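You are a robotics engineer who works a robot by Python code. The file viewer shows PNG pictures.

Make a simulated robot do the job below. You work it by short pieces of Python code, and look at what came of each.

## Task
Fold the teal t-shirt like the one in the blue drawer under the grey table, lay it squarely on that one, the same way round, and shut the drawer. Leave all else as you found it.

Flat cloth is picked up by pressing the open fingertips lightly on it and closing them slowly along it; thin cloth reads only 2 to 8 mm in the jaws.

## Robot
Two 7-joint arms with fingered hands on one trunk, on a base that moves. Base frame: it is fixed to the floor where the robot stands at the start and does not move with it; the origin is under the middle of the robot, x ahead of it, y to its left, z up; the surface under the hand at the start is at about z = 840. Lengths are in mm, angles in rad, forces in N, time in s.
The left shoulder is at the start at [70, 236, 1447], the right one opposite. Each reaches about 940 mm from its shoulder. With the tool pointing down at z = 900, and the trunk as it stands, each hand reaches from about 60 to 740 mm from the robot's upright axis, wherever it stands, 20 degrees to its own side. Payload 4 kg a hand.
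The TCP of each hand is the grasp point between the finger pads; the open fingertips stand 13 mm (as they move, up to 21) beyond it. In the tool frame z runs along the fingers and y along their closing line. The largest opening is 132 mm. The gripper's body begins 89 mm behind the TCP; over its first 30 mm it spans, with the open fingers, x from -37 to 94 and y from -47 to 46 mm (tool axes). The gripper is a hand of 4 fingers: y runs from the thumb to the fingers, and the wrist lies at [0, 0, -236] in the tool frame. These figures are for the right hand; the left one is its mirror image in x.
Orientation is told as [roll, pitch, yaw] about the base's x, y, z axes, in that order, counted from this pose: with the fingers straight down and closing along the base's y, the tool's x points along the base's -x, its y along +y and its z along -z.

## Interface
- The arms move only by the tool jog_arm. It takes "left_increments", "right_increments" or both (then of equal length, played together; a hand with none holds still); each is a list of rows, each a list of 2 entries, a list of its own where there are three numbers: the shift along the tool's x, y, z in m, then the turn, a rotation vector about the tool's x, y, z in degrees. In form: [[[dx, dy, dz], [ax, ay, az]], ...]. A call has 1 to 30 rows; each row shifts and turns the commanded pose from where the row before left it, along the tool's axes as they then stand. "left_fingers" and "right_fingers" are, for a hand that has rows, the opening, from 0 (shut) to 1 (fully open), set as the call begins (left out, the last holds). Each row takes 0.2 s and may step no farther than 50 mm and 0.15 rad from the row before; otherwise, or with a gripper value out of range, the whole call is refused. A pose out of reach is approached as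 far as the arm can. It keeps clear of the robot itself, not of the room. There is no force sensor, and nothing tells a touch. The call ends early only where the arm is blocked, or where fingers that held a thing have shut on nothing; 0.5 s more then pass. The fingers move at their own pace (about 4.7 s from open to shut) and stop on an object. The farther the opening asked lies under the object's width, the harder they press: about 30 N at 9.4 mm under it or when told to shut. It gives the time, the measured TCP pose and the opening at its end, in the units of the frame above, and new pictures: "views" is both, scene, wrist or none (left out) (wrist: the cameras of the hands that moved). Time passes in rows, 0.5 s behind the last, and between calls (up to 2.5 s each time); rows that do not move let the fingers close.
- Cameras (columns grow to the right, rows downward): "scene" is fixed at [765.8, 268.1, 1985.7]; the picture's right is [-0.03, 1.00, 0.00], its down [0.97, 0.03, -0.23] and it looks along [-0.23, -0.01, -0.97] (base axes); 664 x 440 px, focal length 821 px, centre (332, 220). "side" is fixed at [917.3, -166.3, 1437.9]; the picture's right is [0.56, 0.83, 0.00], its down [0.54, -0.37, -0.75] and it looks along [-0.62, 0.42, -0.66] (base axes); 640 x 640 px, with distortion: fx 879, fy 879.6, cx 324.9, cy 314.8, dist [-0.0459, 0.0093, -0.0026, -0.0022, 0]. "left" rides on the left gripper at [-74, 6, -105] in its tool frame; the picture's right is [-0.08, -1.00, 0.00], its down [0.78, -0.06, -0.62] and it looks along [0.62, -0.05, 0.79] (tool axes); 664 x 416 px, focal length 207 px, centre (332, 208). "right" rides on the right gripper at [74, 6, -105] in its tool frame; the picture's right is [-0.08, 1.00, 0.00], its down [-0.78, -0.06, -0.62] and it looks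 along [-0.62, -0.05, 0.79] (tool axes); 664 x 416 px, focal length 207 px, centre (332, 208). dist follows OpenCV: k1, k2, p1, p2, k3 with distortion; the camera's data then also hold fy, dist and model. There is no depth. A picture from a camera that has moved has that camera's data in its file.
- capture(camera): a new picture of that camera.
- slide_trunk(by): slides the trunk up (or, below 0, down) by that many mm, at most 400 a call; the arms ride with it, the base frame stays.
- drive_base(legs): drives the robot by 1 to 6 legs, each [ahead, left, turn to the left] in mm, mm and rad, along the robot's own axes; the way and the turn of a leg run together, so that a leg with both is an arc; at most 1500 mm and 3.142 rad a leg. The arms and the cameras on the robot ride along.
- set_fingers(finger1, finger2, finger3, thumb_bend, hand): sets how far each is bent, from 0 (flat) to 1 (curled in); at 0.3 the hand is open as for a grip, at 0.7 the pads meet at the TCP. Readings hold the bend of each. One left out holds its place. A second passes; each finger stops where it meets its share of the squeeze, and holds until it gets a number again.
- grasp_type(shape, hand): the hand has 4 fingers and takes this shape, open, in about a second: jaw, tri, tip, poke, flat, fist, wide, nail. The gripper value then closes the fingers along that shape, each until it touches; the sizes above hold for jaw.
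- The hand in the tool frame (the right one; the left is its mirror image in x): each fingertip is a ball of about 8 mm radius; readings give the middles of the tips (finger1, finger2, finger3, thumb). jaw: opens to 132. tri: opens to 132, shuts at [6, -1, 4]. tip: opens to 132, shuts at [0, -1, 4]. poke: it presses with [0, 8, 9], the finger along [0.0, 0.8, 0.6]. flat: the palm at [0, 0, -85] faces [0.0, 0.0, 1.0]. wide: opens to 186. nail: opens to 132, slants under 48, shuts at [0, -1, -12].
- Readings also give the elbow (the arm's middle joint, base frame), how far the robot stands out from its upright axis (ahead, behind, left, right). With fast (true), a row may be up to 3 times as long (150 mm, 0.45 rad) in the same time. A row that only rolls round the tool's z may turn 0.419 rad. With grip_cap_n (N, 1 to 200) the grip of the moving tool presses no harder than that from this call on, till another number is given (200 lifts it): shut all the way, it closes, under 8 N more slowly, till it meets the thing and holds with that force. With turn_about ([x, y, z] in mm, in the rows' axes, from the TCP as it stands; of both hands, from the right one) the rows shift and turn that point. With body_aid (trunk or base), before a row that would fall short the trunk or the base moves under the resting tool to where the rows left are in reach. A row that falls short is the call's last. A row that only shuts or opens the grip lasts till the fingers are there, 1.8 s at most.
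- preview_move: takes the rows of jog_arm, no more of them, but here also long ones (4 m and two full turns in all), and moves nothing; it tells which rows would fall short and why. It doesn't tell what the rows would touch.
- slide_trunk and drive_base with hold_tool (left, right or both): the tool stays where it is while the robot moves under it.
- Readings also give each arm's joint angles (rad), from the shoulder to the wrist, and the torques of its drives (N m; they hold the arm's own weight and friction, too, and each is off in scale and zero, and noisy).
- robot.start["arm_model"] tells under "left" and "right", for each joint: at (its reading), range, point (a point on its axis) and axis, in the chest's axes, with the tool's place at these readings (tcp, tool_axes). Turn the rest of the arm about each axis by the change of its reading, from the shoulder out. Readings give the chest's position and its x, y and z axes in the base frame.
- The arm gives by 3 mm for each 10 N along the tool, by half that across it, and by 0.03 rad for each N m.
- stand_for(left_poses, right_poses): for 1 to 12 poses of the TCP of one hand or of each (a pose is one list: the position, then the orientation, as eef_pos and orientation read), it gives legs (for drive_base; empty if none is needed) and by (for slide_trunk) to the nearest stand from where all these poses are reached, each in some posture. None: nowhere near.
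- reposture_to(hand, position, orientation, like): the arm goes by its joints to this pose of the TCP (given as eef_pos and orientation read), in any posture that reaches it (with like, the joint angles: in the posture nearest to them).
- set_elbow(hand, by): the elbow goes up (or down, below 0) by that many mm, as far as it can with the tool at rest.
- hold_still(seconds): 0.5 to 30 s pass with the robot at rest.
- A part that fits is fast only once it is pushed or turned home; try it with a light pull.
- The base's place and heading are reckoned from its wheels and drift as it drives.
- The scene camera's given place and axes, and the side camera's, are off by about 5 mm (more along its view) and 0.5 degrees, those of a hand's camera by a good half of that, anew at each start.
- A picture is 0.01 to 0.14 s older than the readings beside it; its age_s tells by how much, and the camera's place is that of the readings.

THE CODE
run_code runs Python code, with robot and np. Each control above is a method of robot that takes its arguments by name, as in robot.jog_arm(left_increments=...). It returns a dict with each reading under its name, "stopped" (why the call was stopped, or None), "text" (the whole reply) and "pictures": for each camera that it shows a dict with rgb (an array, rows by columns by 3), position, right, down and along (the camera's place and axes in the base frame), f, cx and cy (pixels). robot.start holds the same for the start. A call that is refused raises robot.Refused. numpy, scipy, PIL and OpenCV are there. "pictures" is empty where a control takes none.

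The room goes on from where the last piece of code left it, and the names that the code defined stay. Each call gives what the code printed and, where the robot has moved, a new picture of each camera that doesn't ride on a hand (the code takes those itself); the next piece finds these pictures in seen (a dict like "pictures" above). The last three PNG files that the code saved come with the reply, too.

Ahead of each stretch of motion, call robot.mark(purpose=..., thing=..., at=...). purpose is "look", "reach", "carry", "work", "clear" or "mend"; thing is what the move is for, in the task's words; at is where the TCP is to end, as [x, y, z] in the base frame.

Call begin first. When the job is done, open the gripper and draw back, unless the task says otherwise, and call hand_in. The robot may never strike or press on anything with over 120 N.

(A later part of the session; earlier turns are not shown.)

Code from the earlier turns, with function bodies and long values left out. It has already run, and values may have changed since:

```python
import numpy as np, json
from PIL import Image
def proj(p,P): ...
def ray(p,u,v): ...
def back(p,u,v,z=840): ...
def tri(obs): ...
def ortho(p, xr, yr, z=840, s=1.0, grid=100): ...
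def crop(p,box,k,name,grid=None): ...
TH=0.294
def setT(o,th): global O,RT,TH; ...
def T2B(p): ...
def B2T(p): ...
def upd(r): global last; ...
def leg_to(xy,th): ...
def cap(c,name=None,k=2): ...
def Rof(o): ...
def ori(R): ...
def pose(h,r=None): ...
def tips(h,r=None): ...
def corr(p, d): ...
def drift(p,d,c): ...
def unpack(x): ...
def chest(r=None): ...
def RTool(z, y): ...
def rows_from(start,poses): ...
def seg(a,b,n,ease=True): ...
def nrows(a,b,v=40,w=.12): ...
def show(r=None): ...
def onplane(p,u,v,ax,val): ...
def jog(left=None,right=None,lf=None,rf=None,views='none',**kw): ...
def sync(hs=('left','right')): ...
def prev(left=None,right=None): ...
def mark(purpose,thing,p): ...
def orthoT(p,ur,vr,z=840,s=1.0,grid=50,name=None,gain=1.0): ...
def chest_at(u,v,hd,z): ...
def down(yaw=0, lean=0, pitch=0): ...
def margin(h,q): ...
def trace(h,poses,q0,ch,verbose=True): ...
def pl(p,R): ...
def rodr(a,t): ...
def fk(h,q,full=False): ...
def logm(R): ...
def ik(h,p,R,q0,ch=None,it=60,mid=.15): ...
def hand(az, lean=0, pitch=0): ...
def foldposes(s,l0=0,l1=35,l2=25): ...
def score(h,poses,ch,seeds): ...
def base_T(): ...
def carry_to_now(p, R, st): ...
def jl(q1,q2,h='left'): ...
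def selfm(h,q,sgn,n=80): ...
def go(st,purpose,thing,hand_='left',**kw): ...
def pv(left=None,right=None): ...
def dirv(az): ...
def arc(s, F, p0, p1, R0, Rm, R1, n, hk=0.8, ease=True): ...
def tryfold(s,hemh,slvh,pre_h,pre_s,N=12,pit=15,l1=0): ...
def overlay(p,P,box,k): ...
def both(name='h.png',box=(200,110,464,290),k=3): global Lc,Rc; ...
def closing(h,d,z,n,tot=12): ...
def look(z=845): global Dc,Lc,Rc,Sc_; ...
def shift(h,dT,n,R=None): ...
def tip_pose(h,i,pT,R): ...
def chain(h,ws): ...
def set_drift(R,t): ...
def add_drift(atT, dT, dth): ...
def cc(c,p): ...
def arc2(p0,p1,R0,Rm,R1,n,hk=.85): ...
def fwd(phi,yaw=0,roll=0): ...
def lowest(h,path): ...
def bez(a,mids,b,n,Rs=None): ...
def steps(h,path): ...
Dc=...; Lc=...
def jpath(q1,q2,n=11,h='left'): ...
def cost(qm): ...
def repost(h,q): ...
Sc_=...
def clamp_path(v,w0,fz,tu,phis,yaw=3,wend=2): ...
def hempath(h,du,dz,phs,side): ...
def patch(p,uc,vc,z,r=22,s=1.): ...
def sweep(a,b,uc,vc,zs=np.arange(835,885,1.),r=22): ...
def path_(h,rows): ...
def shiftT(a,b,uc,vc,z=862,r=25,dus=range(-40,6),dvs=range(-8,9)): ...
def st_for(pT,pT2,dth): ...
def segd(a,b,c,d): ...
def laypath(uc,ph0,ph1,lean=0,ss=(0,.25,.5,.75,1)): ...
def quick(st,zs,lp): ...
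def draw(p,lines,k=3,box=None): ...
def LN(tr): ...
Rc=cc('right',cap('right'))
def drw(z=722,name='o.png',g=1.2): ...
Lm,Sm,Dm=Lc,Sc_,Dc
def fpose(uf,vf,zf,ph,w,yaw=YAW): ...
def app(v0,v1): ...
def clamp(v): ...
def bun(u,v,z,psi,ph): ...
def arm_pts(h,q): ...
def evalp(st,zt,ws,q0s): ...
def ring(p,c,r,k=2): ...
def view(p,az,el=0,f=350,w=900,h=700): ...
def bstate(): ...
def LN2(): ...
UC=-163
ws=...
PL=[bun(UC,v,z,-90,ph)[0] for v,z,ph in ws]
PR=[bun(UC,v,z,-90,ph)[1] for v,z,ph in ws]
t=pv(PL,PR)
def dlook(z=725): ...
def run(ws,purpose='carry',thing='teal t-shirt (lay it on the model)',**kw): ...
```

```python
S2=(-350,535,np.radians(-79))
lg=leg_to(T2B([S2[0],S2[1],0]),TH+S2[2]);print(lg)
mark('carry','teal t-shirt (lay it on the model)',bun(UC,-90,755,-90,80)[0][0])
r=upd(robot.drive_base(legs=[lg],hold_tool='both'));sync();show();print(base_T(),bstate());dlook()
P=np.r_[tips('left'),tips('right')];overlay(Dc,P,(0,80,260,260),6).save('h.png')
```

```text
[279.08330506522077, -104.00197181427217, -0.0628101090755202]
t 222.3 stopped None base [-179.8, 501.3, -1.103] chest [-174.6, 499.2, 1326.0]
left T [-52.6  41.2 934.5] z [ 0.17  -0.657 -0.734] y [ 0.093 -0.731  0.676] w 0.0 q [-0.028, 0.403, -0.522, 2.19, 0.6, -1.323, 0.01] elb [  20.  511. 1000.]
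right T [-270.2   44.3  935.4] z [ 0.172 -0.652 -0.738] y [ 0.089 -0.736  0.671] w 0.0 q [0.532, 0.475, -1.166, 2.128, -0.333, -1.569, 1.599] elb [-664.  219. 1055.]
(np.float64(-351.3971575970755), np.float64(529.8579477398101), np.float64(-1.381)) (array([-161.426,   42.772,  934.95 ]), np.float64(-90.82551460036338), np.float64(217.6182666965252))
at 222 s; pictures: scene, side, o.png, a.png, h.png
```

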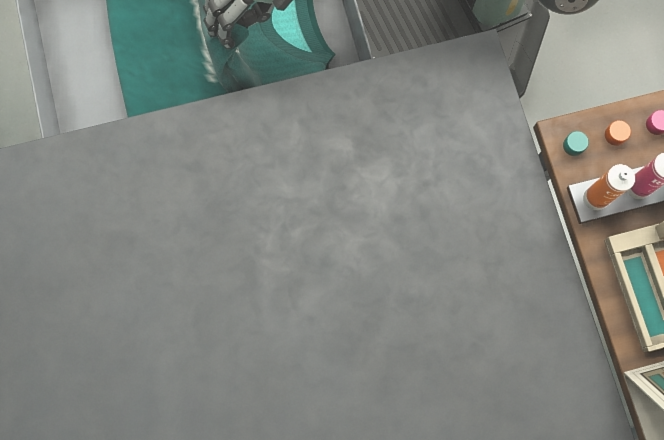

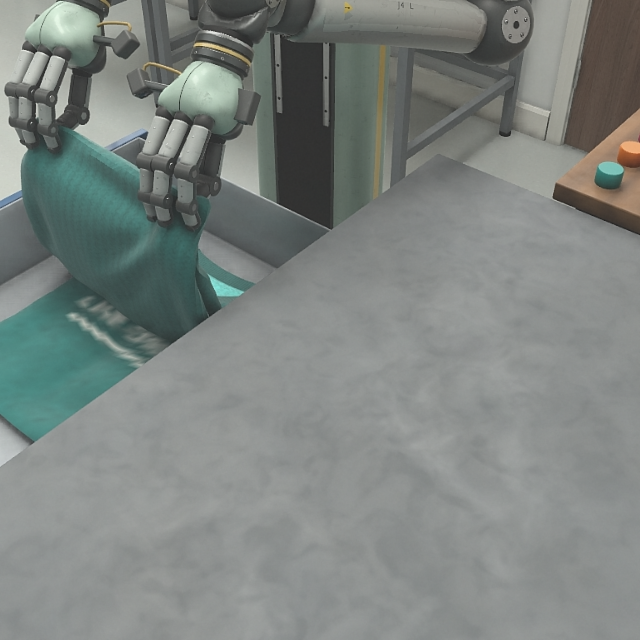

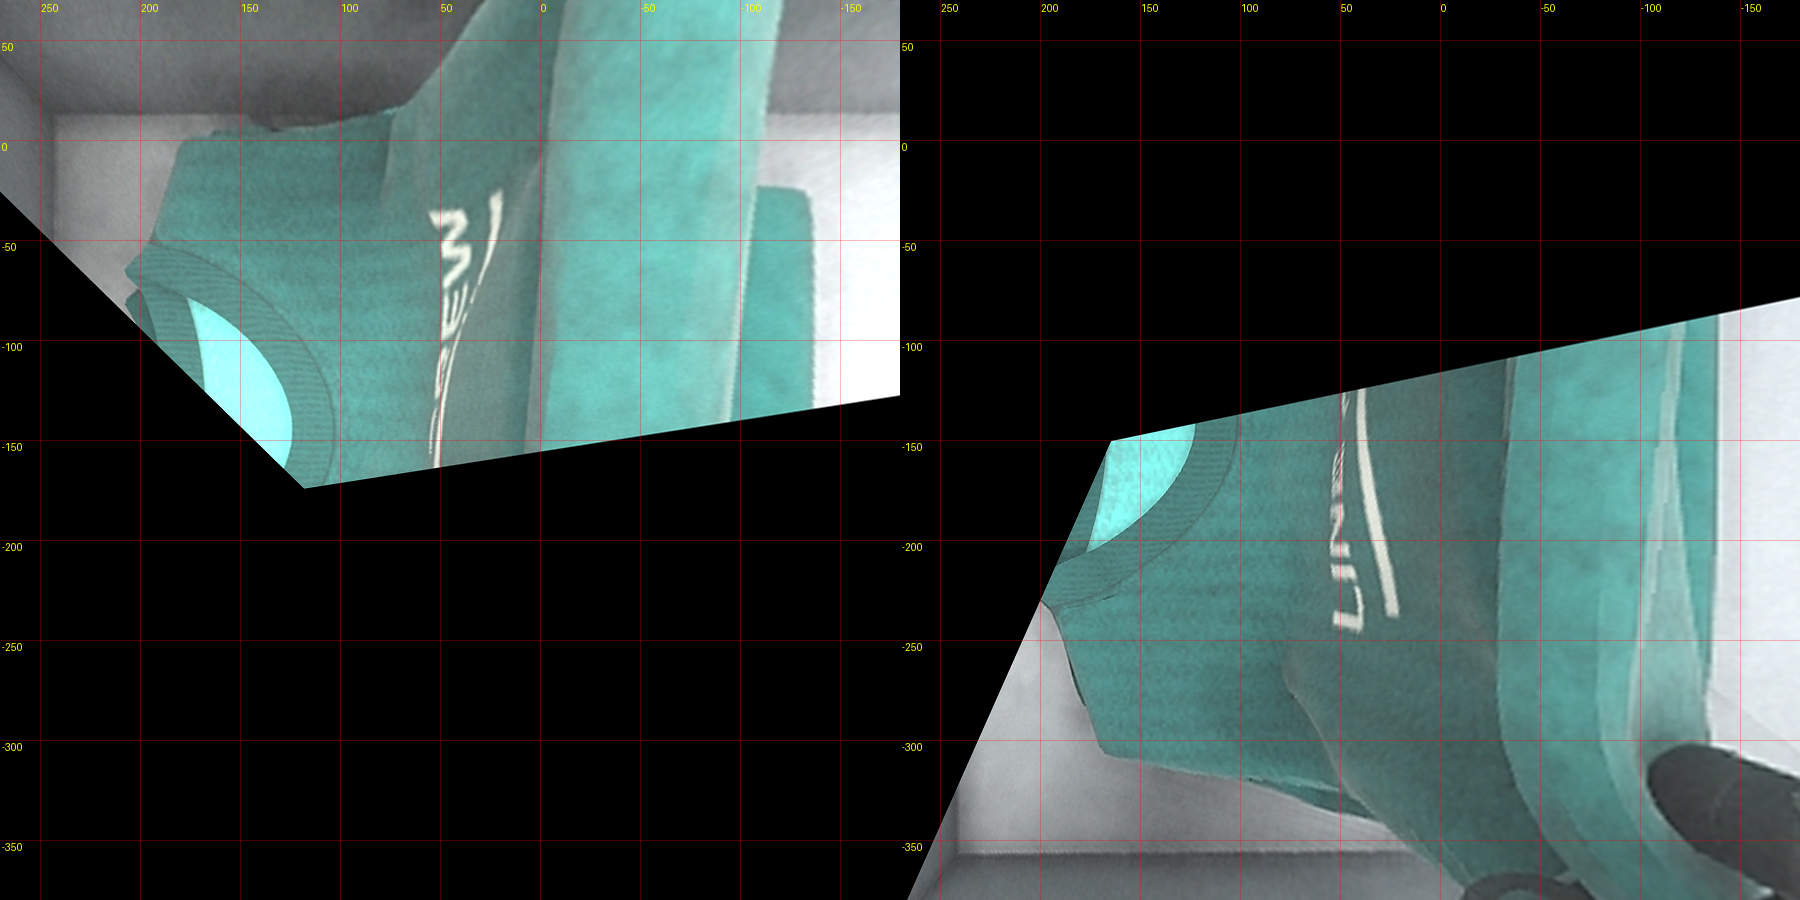

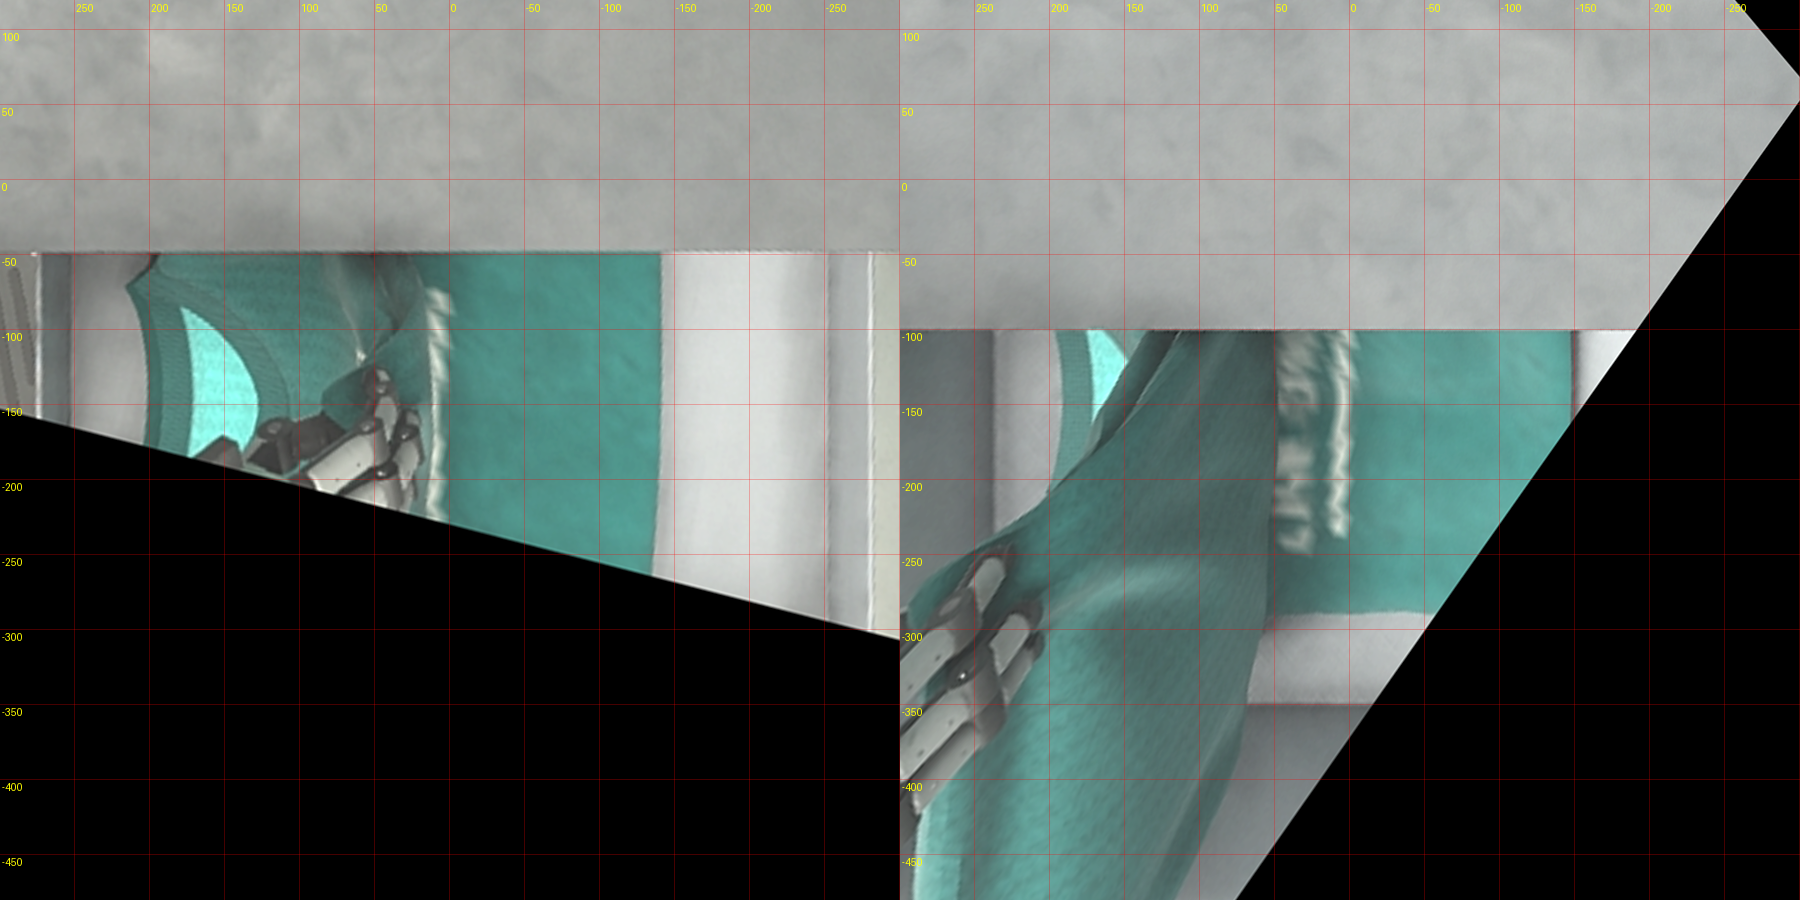

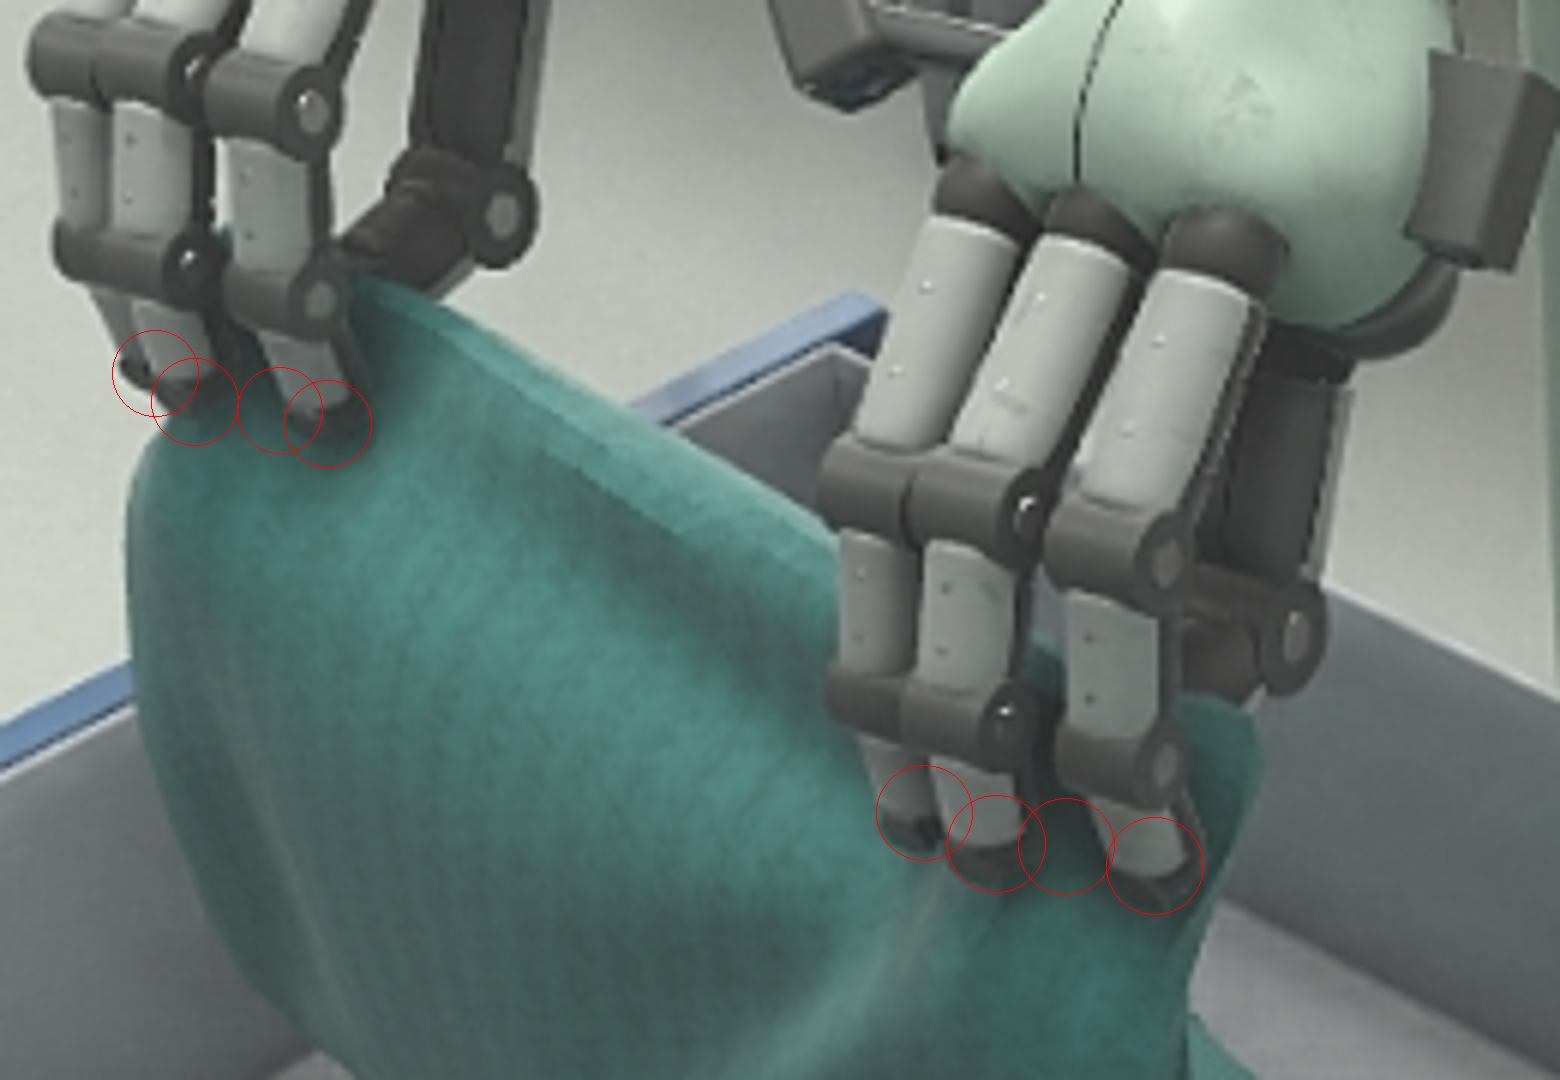

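```python
UC=-162.5
run([(32,925,50,-90.6),(16,910,53,-90.4),(-1,892,56.5,-90.2),(-18,872,60,-90),(-34,851,64),(-49,830,68),(-62,810,72),(-73,792,75.5),(-82,777,78.5),(-89,766,81),(-93,759,82)]);dlook(735)
```

```text
every row is in reach (np.float64(26.4), np.float64(0.07))
left err(T) [-1.4 -0.8  1.4] rot [ 0.     0.003 -0.003]
right err(T) [ 0.6 -0.   0.8] rot [ 0.003 -0.004  0.001]
t 225.0 stopped None base [-179.9, 501.4, -1.103] chest [-174.2, 497.5, 1326.1]
left T [-55.3 -93.8 760.4] z [ 0.177 -0.128 -0.976] y [ 0.101 -0.984  0.147] w 0.0 q [0.569, -0.051, -0.328, 0.93, 0.302, -1.367, -0.065] elb [ -90.  292. 1051.]
right T [-270.5  -93.   759.8] z [ 0.184 -0.125 -0.975] y [ 0.104 -0.984  0.145] w 0.0 q [0.496, -0.075, -0.229, 1.04, -0.609, -1.295, 0.923] elb [-496.  234. 1037.]
at 225 s; pictures: scene, side, h.png, o.png, a.png
```

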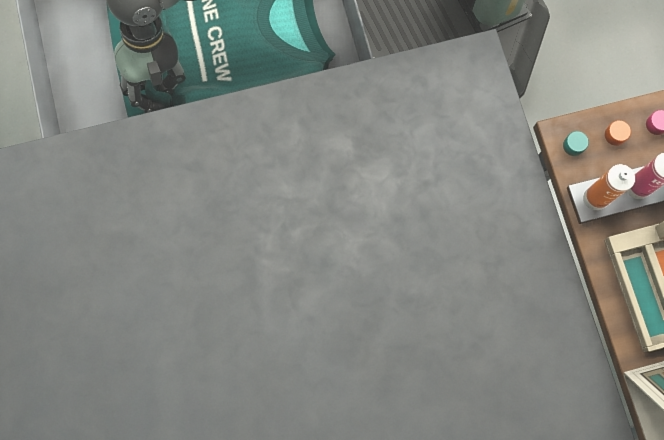

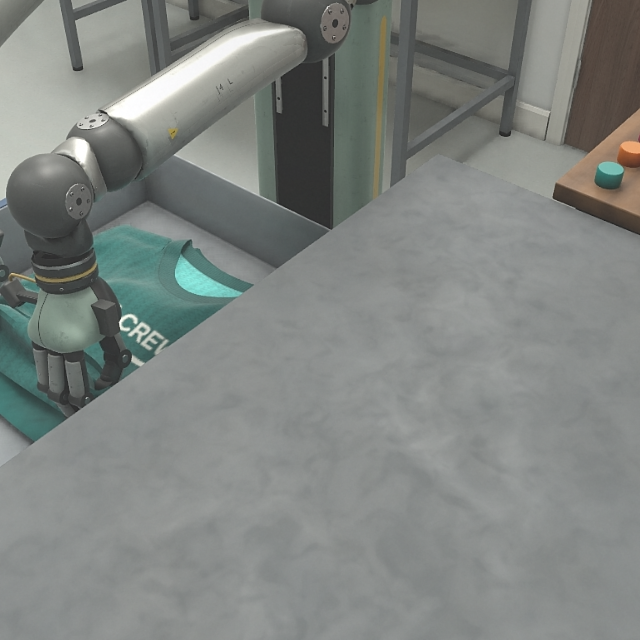

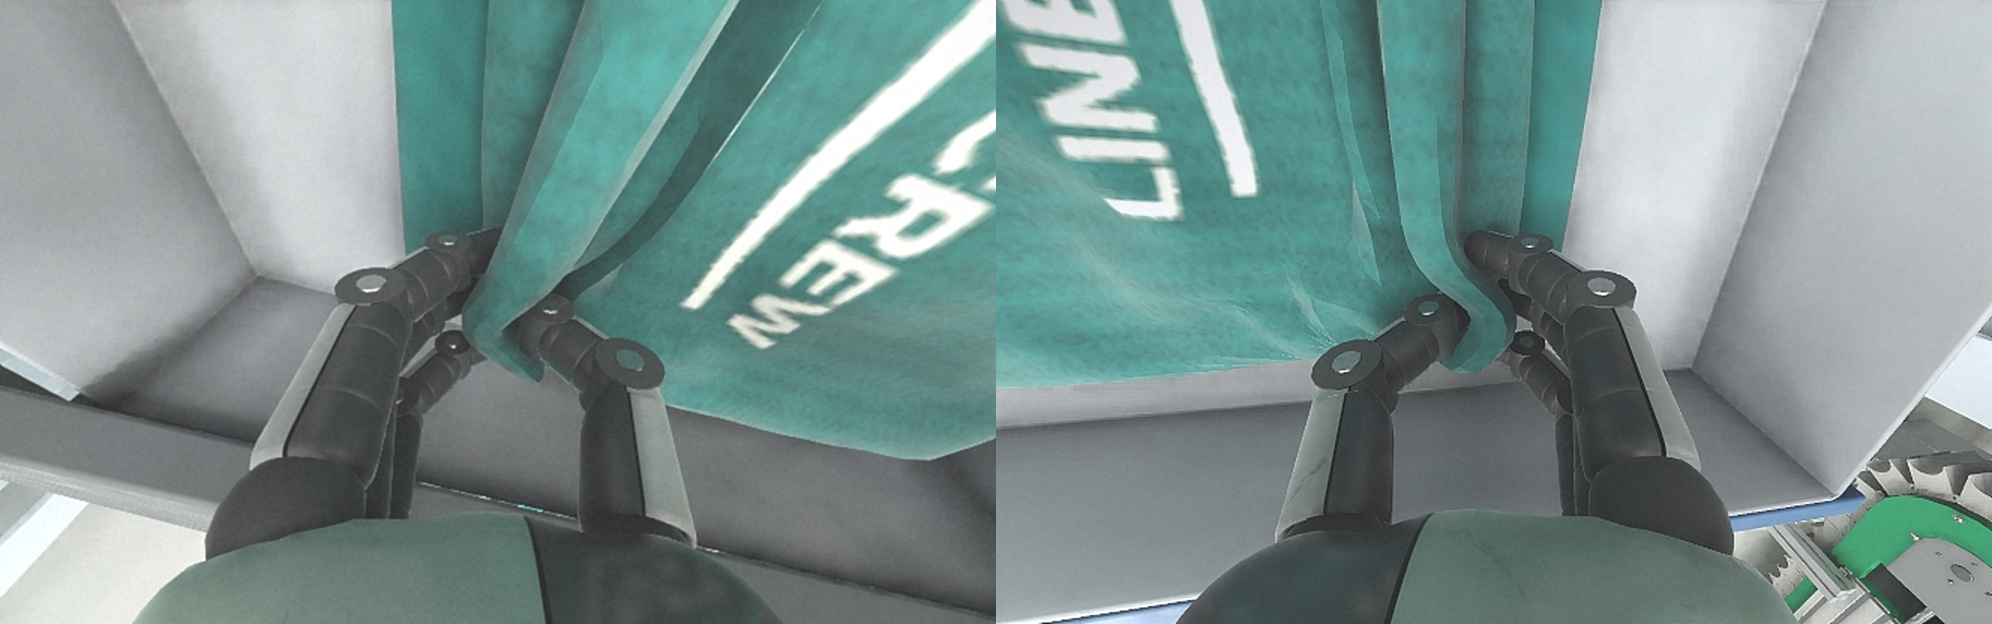

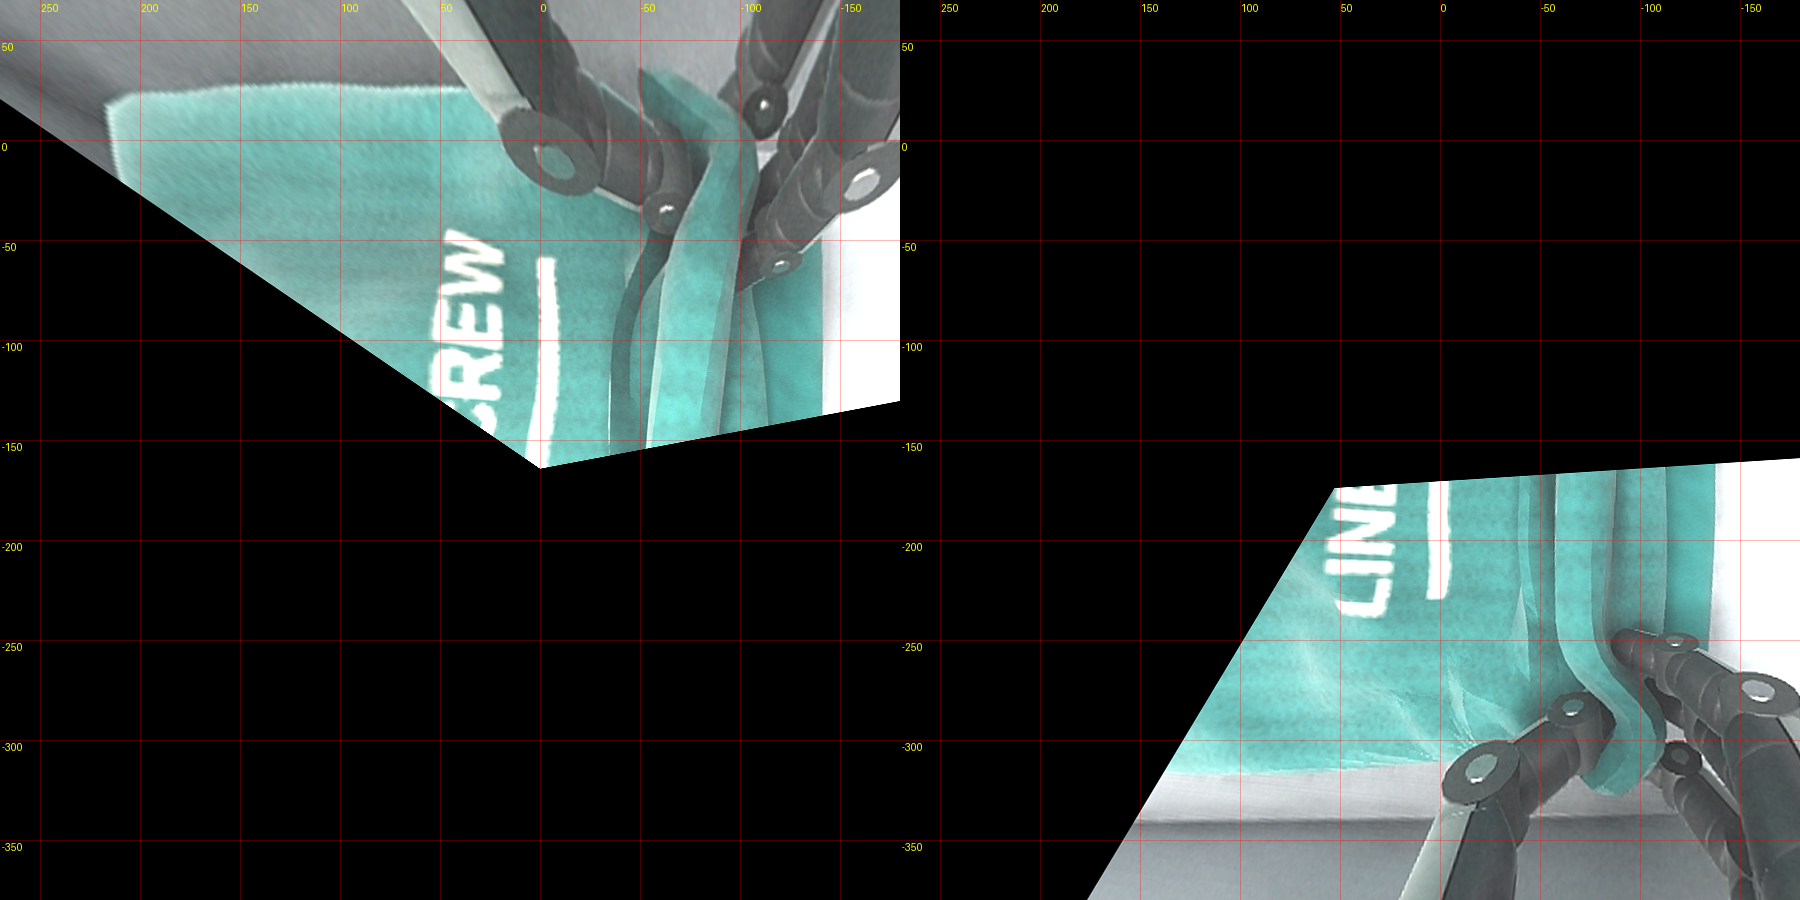

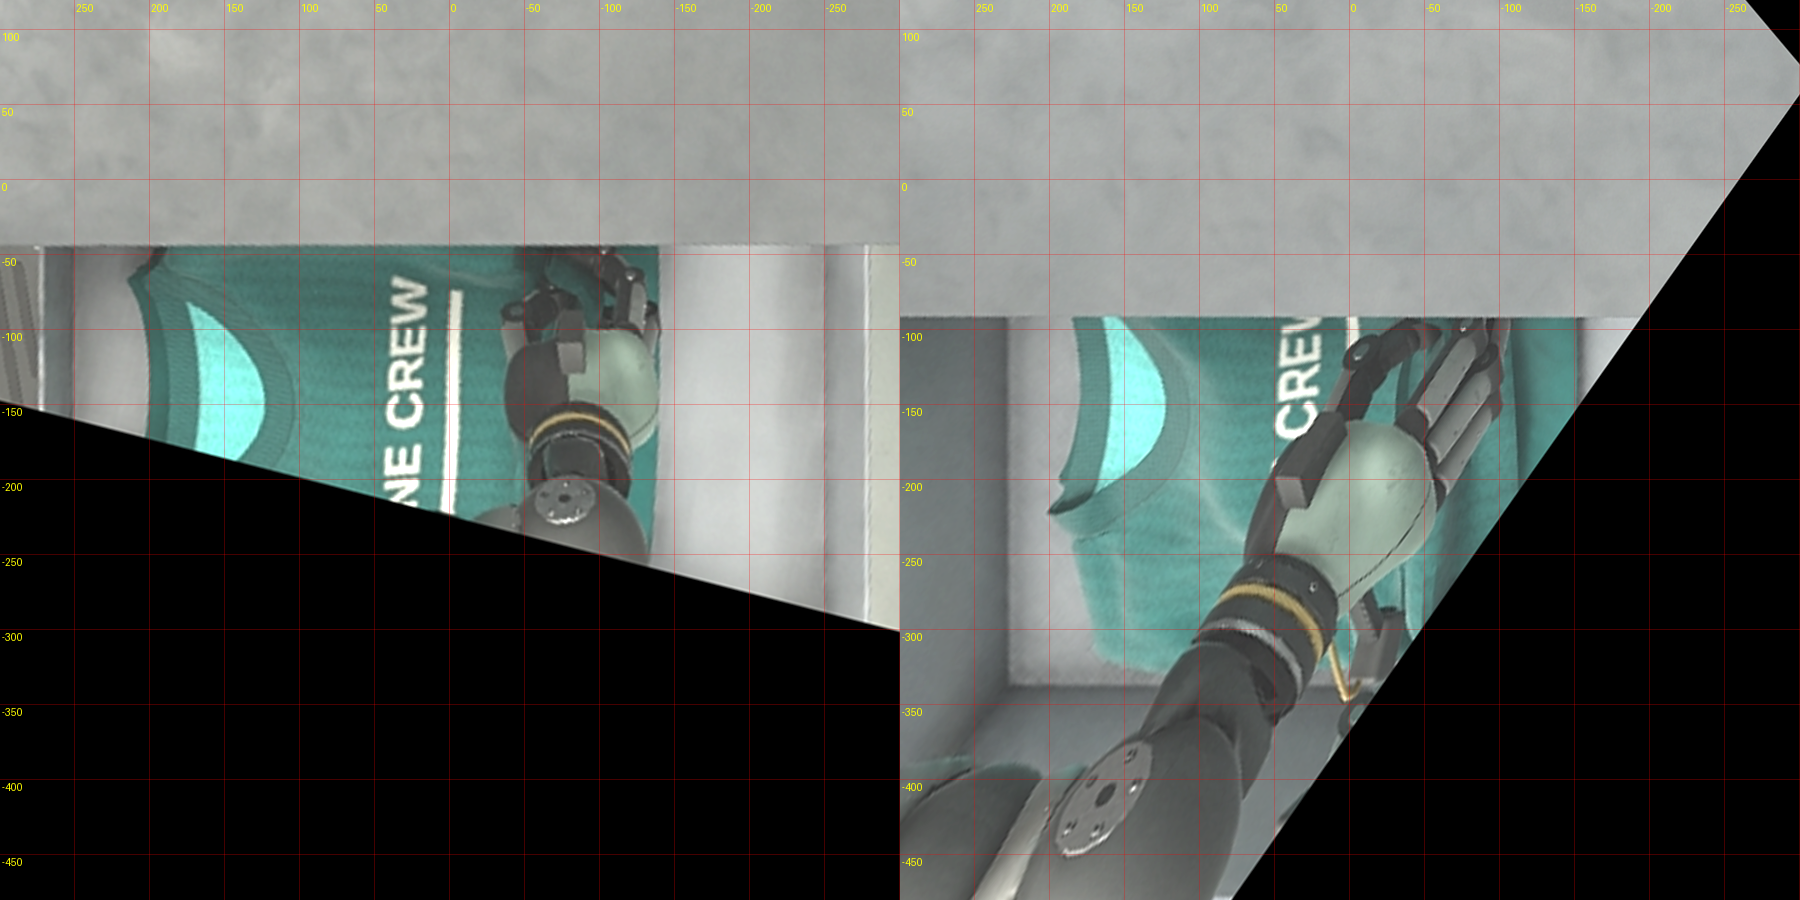

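```python
def fromO(p,u,v,z):
    uv,_=proj(p,T2B(np.array([[u,v,z]],float)));return (p,uv[0][0],uv[0][1])
for nm,obs in(('bar far end',[fromO(Lc,-59,-3,735),fromO(Sc_,-74,-4,735)]),('W top',[fromO(Lc,-45,46,735),fromO(Sc_,-65,37,735)]),
              ('neck front',[fromO(Sc_,-149,123,735),fromO(Dc,-149,122,735)])):
    X,e=tri(obs);print(nm,B2T(X).round(0),np.round(e,1))
print(sweep(Sc_,Dc,-130,35,np.arange(720,775,1.),25),sweep(Sc_,Dc,-135,125,np.arange(720,775,1.),30))
print('model',sweep(Sm,Dm,-195,25,np.arange(700,760,1.),28))
both('h.png',(200,0,464,264),4);print(B2T(tips('left')),B2T(tips('right')))
```

```text
bar far end [-68.  -7. 744.] [3.7 3.7]
W top [-57.  35. 747.] [3.3 3.3]
neck front [-150.  123.  734.] [0.2 0.2]
(np.float64(747.0), 0.76, 0.09) (np.float64(737.0), 0.9, 0.02)
model (np.float64(704.0), -0.12, -1.0)
[[ -77.037  -97.515  752.23 ]
 [ -52.204 -106.134  755.715]
 [ -32.252  -89.98   761.007]
 [ -55.234  -86.057  756.116]] [[-246.861  -92.119  759.435]
 [-268.044 -105.787  755.027]
 [-292.746  -95.18   753.724]
 [-270.818  -84.273  754.729]]
at 225 s; pictures: none, as the robot has not moved
```

```python
both('b.png',(200,0,464,264),4);crop(Dc,(0,240,200,450),6,'a.png');
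```

```text
at 225 s; pictures: a.png
```

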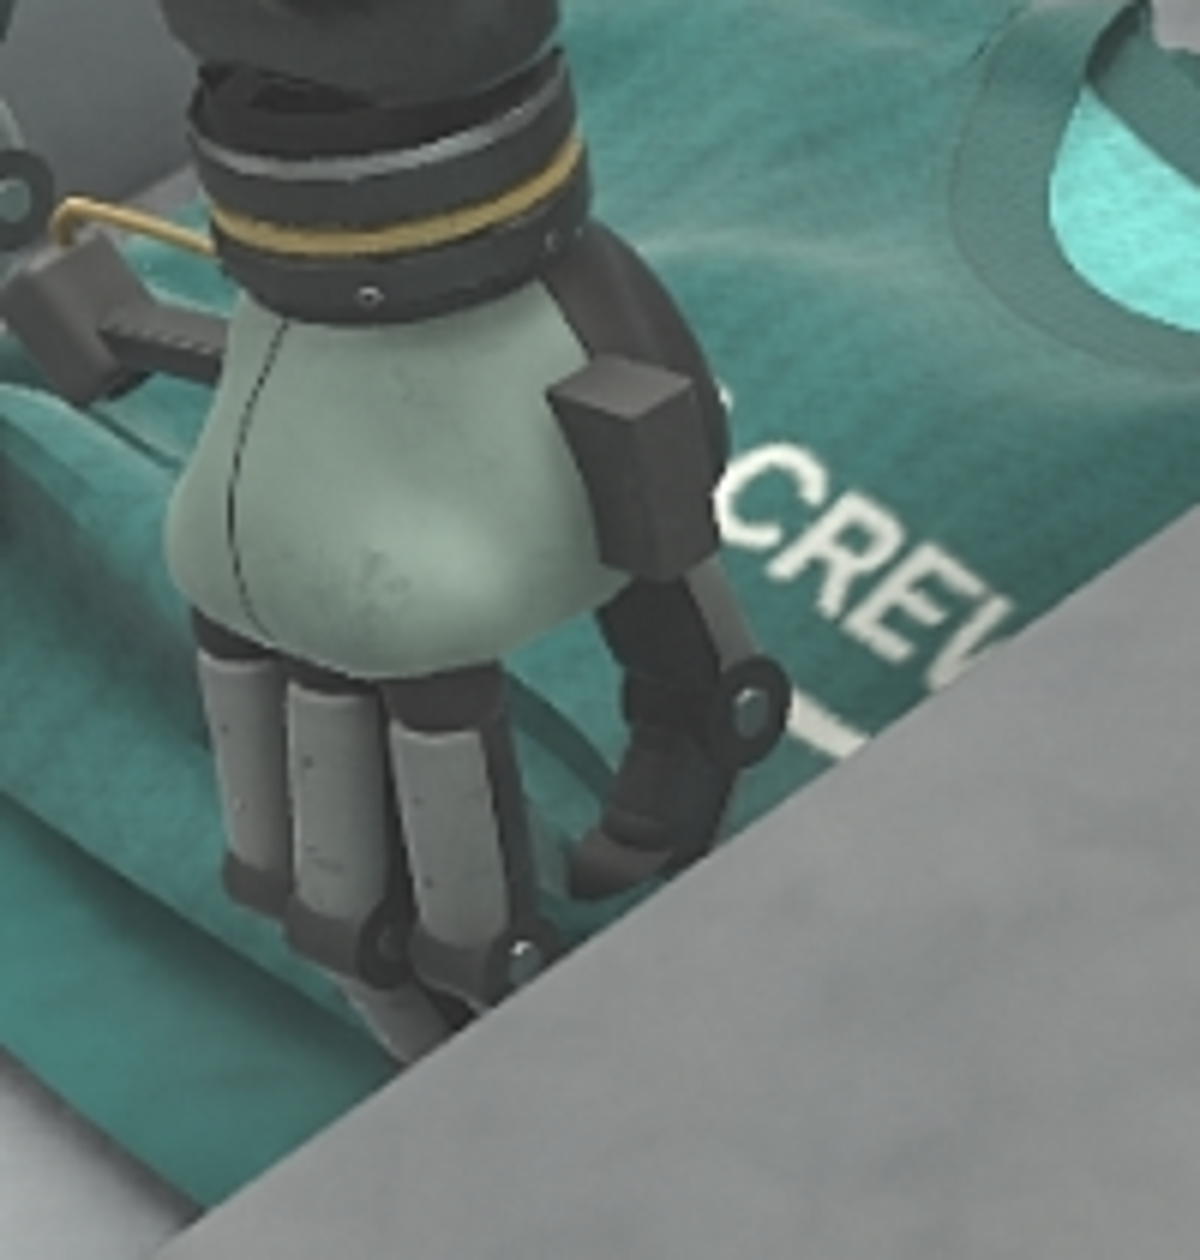

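```python
run([(-95-3.2*k,759+min(k,7)*.8,82) for k in range(1,9)],'clear','teal t-shirt (let go on the model)',lf=.33,rf=.33);dlook(742)
```

```text
every row is in reach (np.float64(5.3), np.float64(0.0))
left err(T) [-0.8 -0.9  0. ] rot [ 0.     0.001 -0.003]
right err(T) [-1.1 -0.3  0. ] rot [ 0.003 -0.002  0.001]
t 227.8 stopped None base [-179.9, 501.4, -1.103] chest [-173.9, 496.8, 1326.0]
left T [ -54.7 -121.5  764.6] z [ 0.179 -0.128 -0.976] y [ 0.101 -0.984  0.147] w 36.8 q [0.682, -0.086, -0.3, 0.749, 0.265, -1.302, -0.045] elb [ -96.  261. 1077.]
right T [-272.2 -120.9  764.6] z [ 0.182 -0.125 -0.975] y [ 0.104 -0.984  0.145] w 44.4 q [0.585, -0.077, -0.218, 0.916, -0.585, -1.257, 0.883] elb [-492.  210. 1055.]
at 228 s; pictures: scene, side, h.png, o.png, a.png
```

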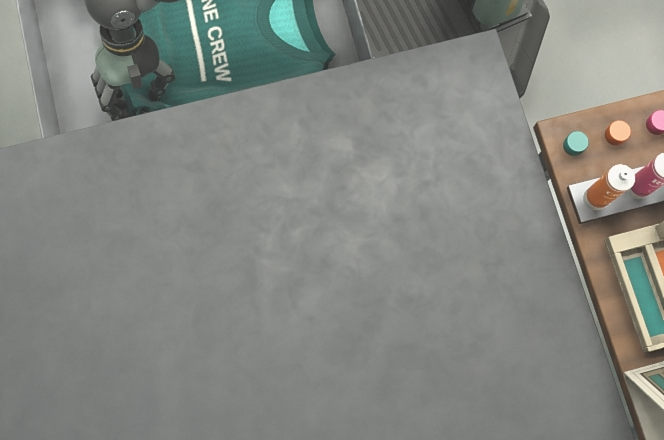

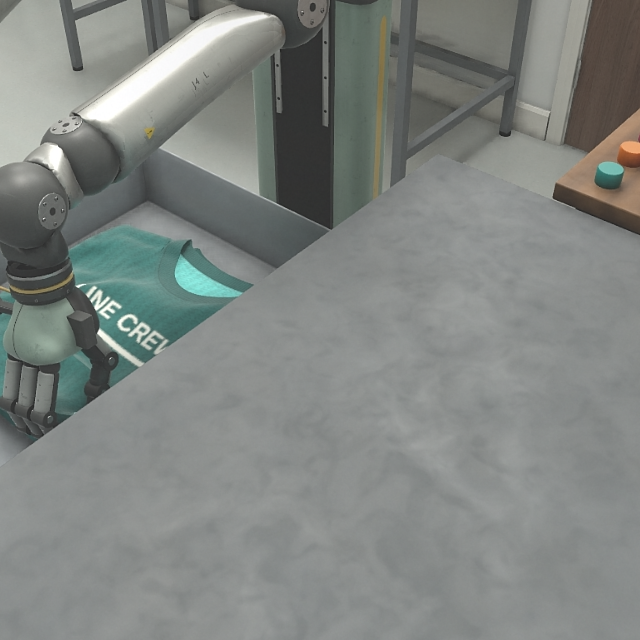

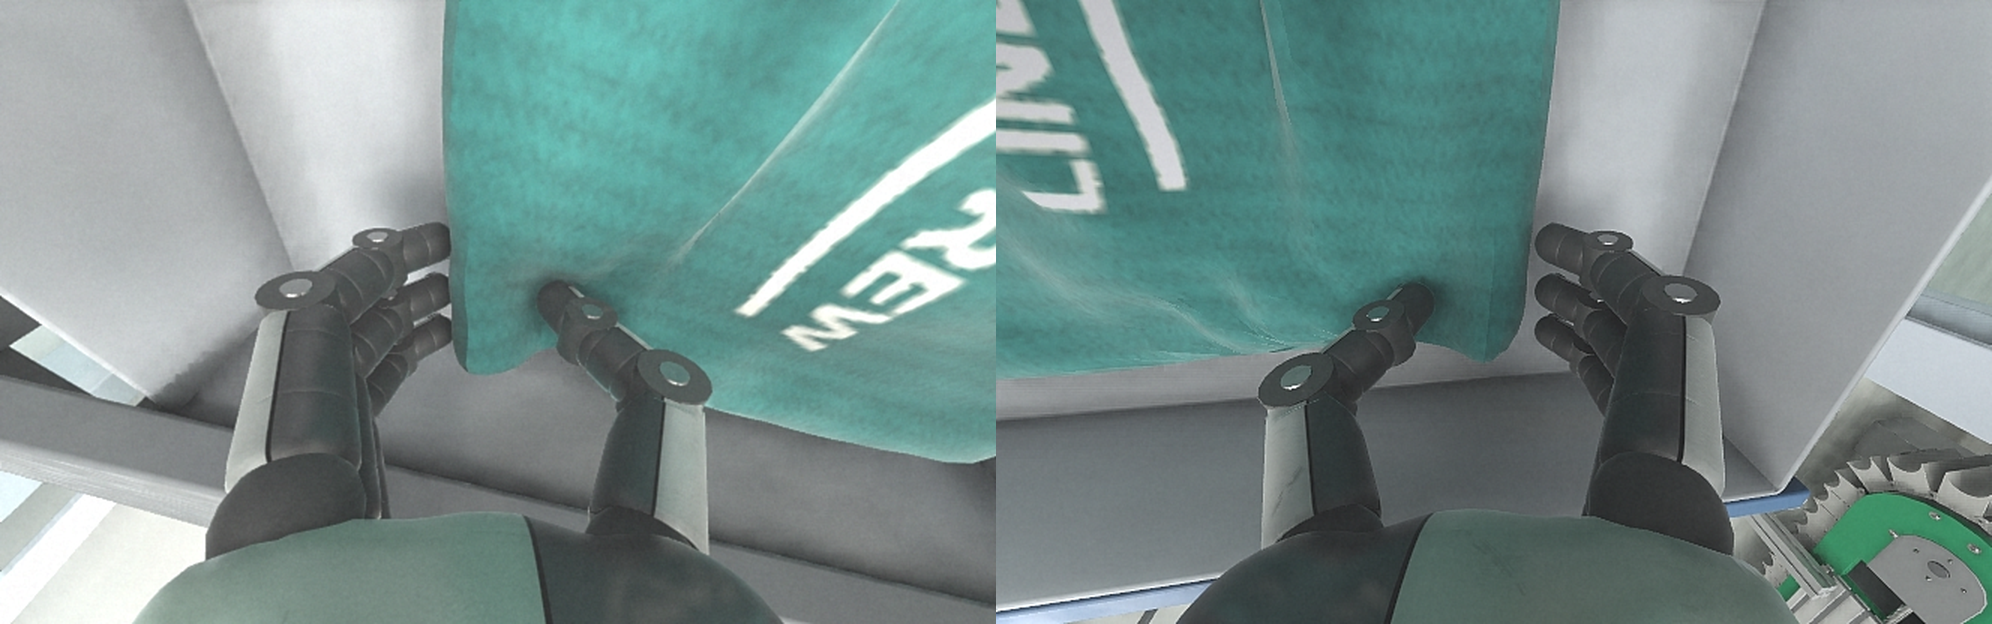

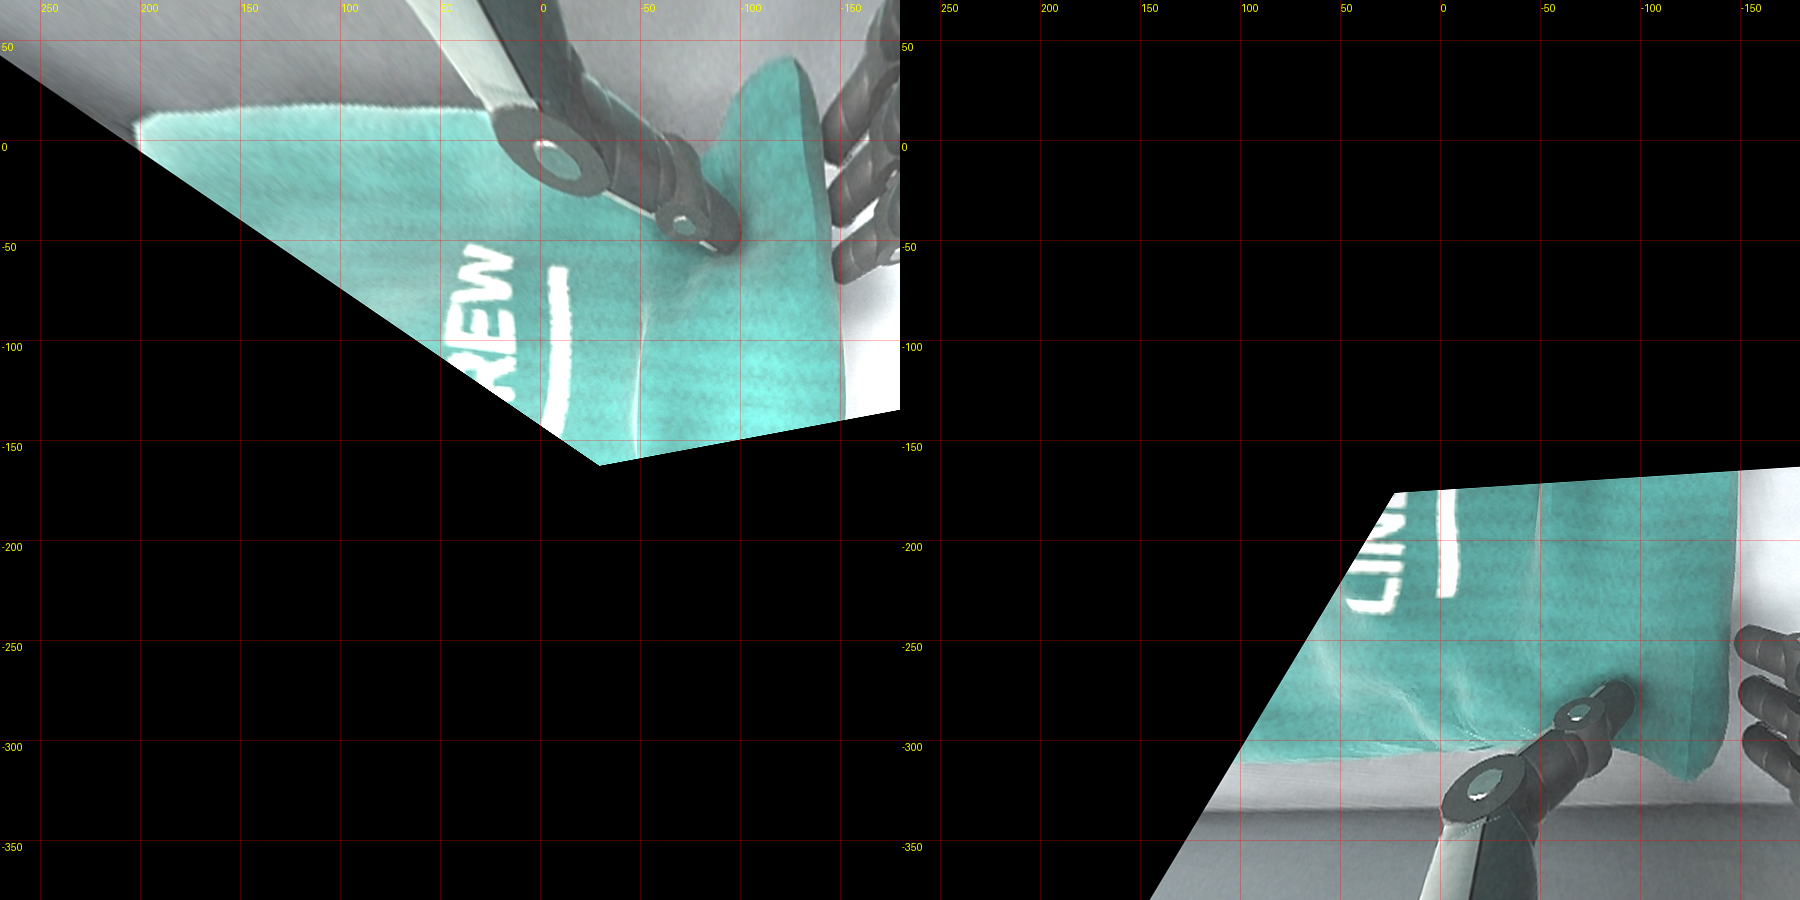

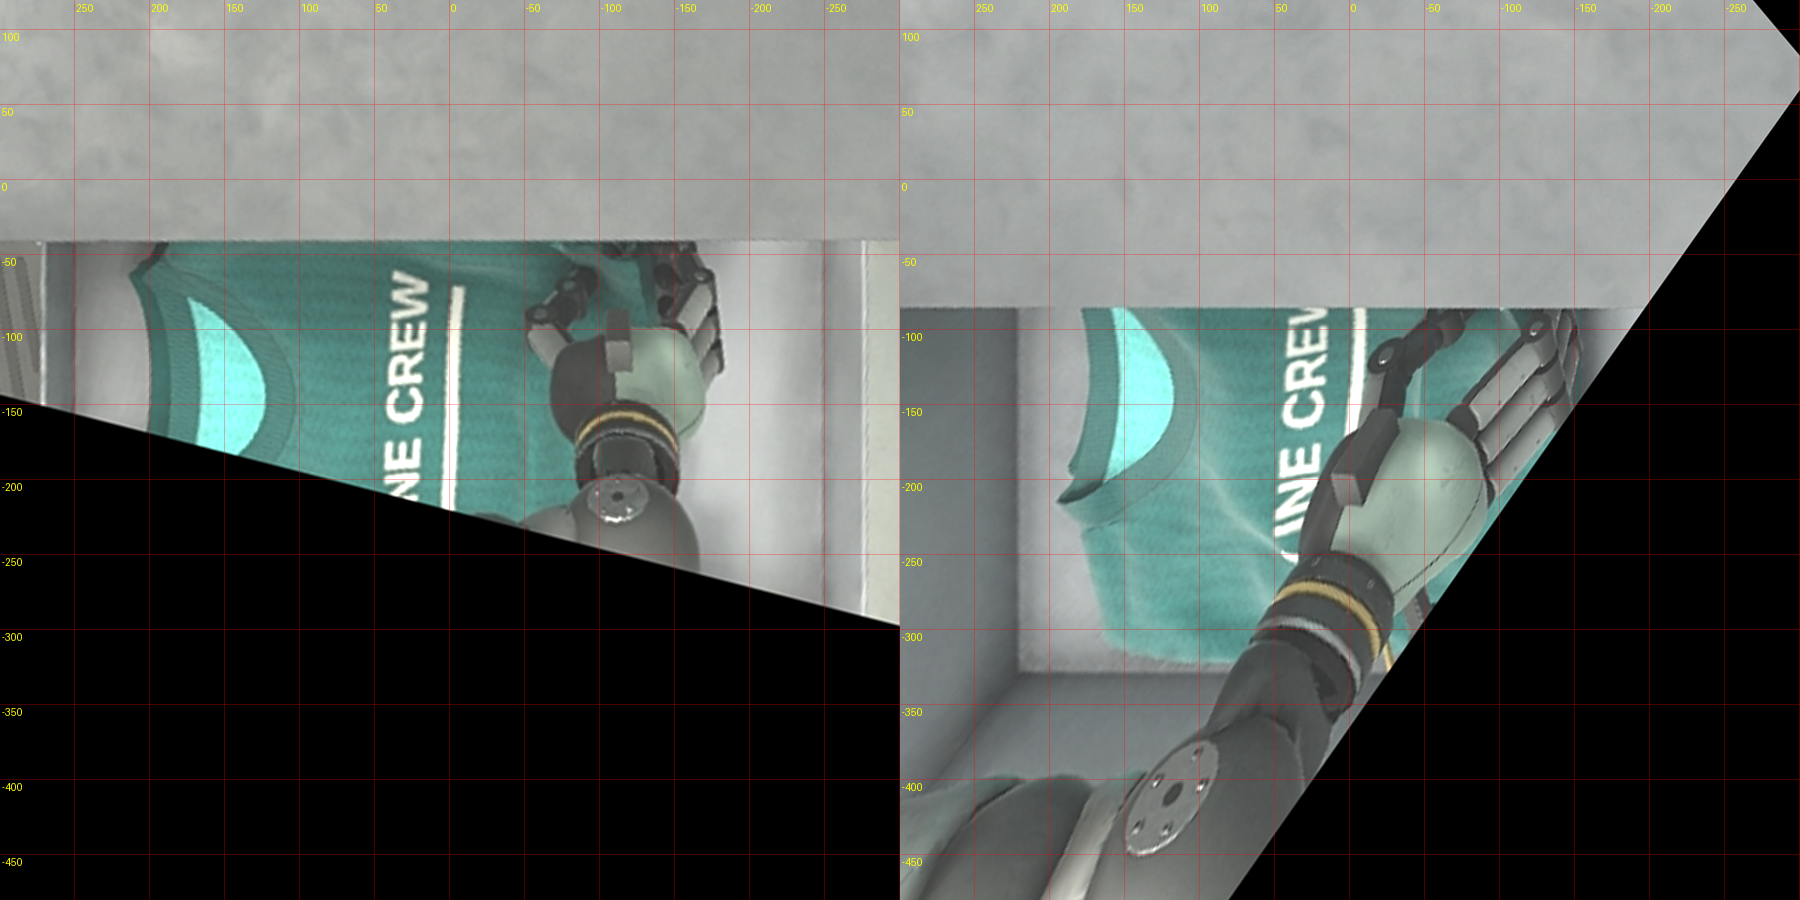

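```python
B=[bun(UC+du,v,z,-90,ph) for du,v,z,ph in((-1,-121,775,82),(-3,-120,795,81),(-7,-115,822,79),(-12,-104,852,76),(-18,-88,880,73),(-24,-68,902,70),(-30,-48,916,68))]
PL=[b[0] for b in B];PR=[b[1] for b in B]
t=pv(PL,PR);print(t)
if 'every row' in t:
    mark('clear','teal t-shirt',PL[-1][0]);jog(PL,PR);show();dlook(738)
```

```text
every row is in reach
left err(T) [-1.8  0.5  1.1] rot [ 0.002 -0.002 -0.   ]
right err(T) [-1.8  0.6  0.2] rot [ 0.004 -0.004  0.001]
t 230.7 stopped None base [-179.9, 501.4, -1.103] chest [-174.4, 498.3, 1326.3]
left T [-85.7 -47.5 917.1] z [ 0.182 -0.358 -0.916] y [ 0.103 -0.919  0.38 ] w 42.8 q [0.398, 0.178, -0.564, 1.723, 0.457, -1.696, 0.033] elb [ -29.  359. 1019.]
right T [-302.9  -47.4  916.2] z [ 0.184 -0.356 -0.916] y [ 0.103 -0.92   0.378] w 44.4 q [0.208, -0.115, -0.201, 1.833, -0.478, -1.655, 0.726] elb [-502.  325.  996.]
at 231 s; pictures: scene, side, h.png, o.png, a.png
```

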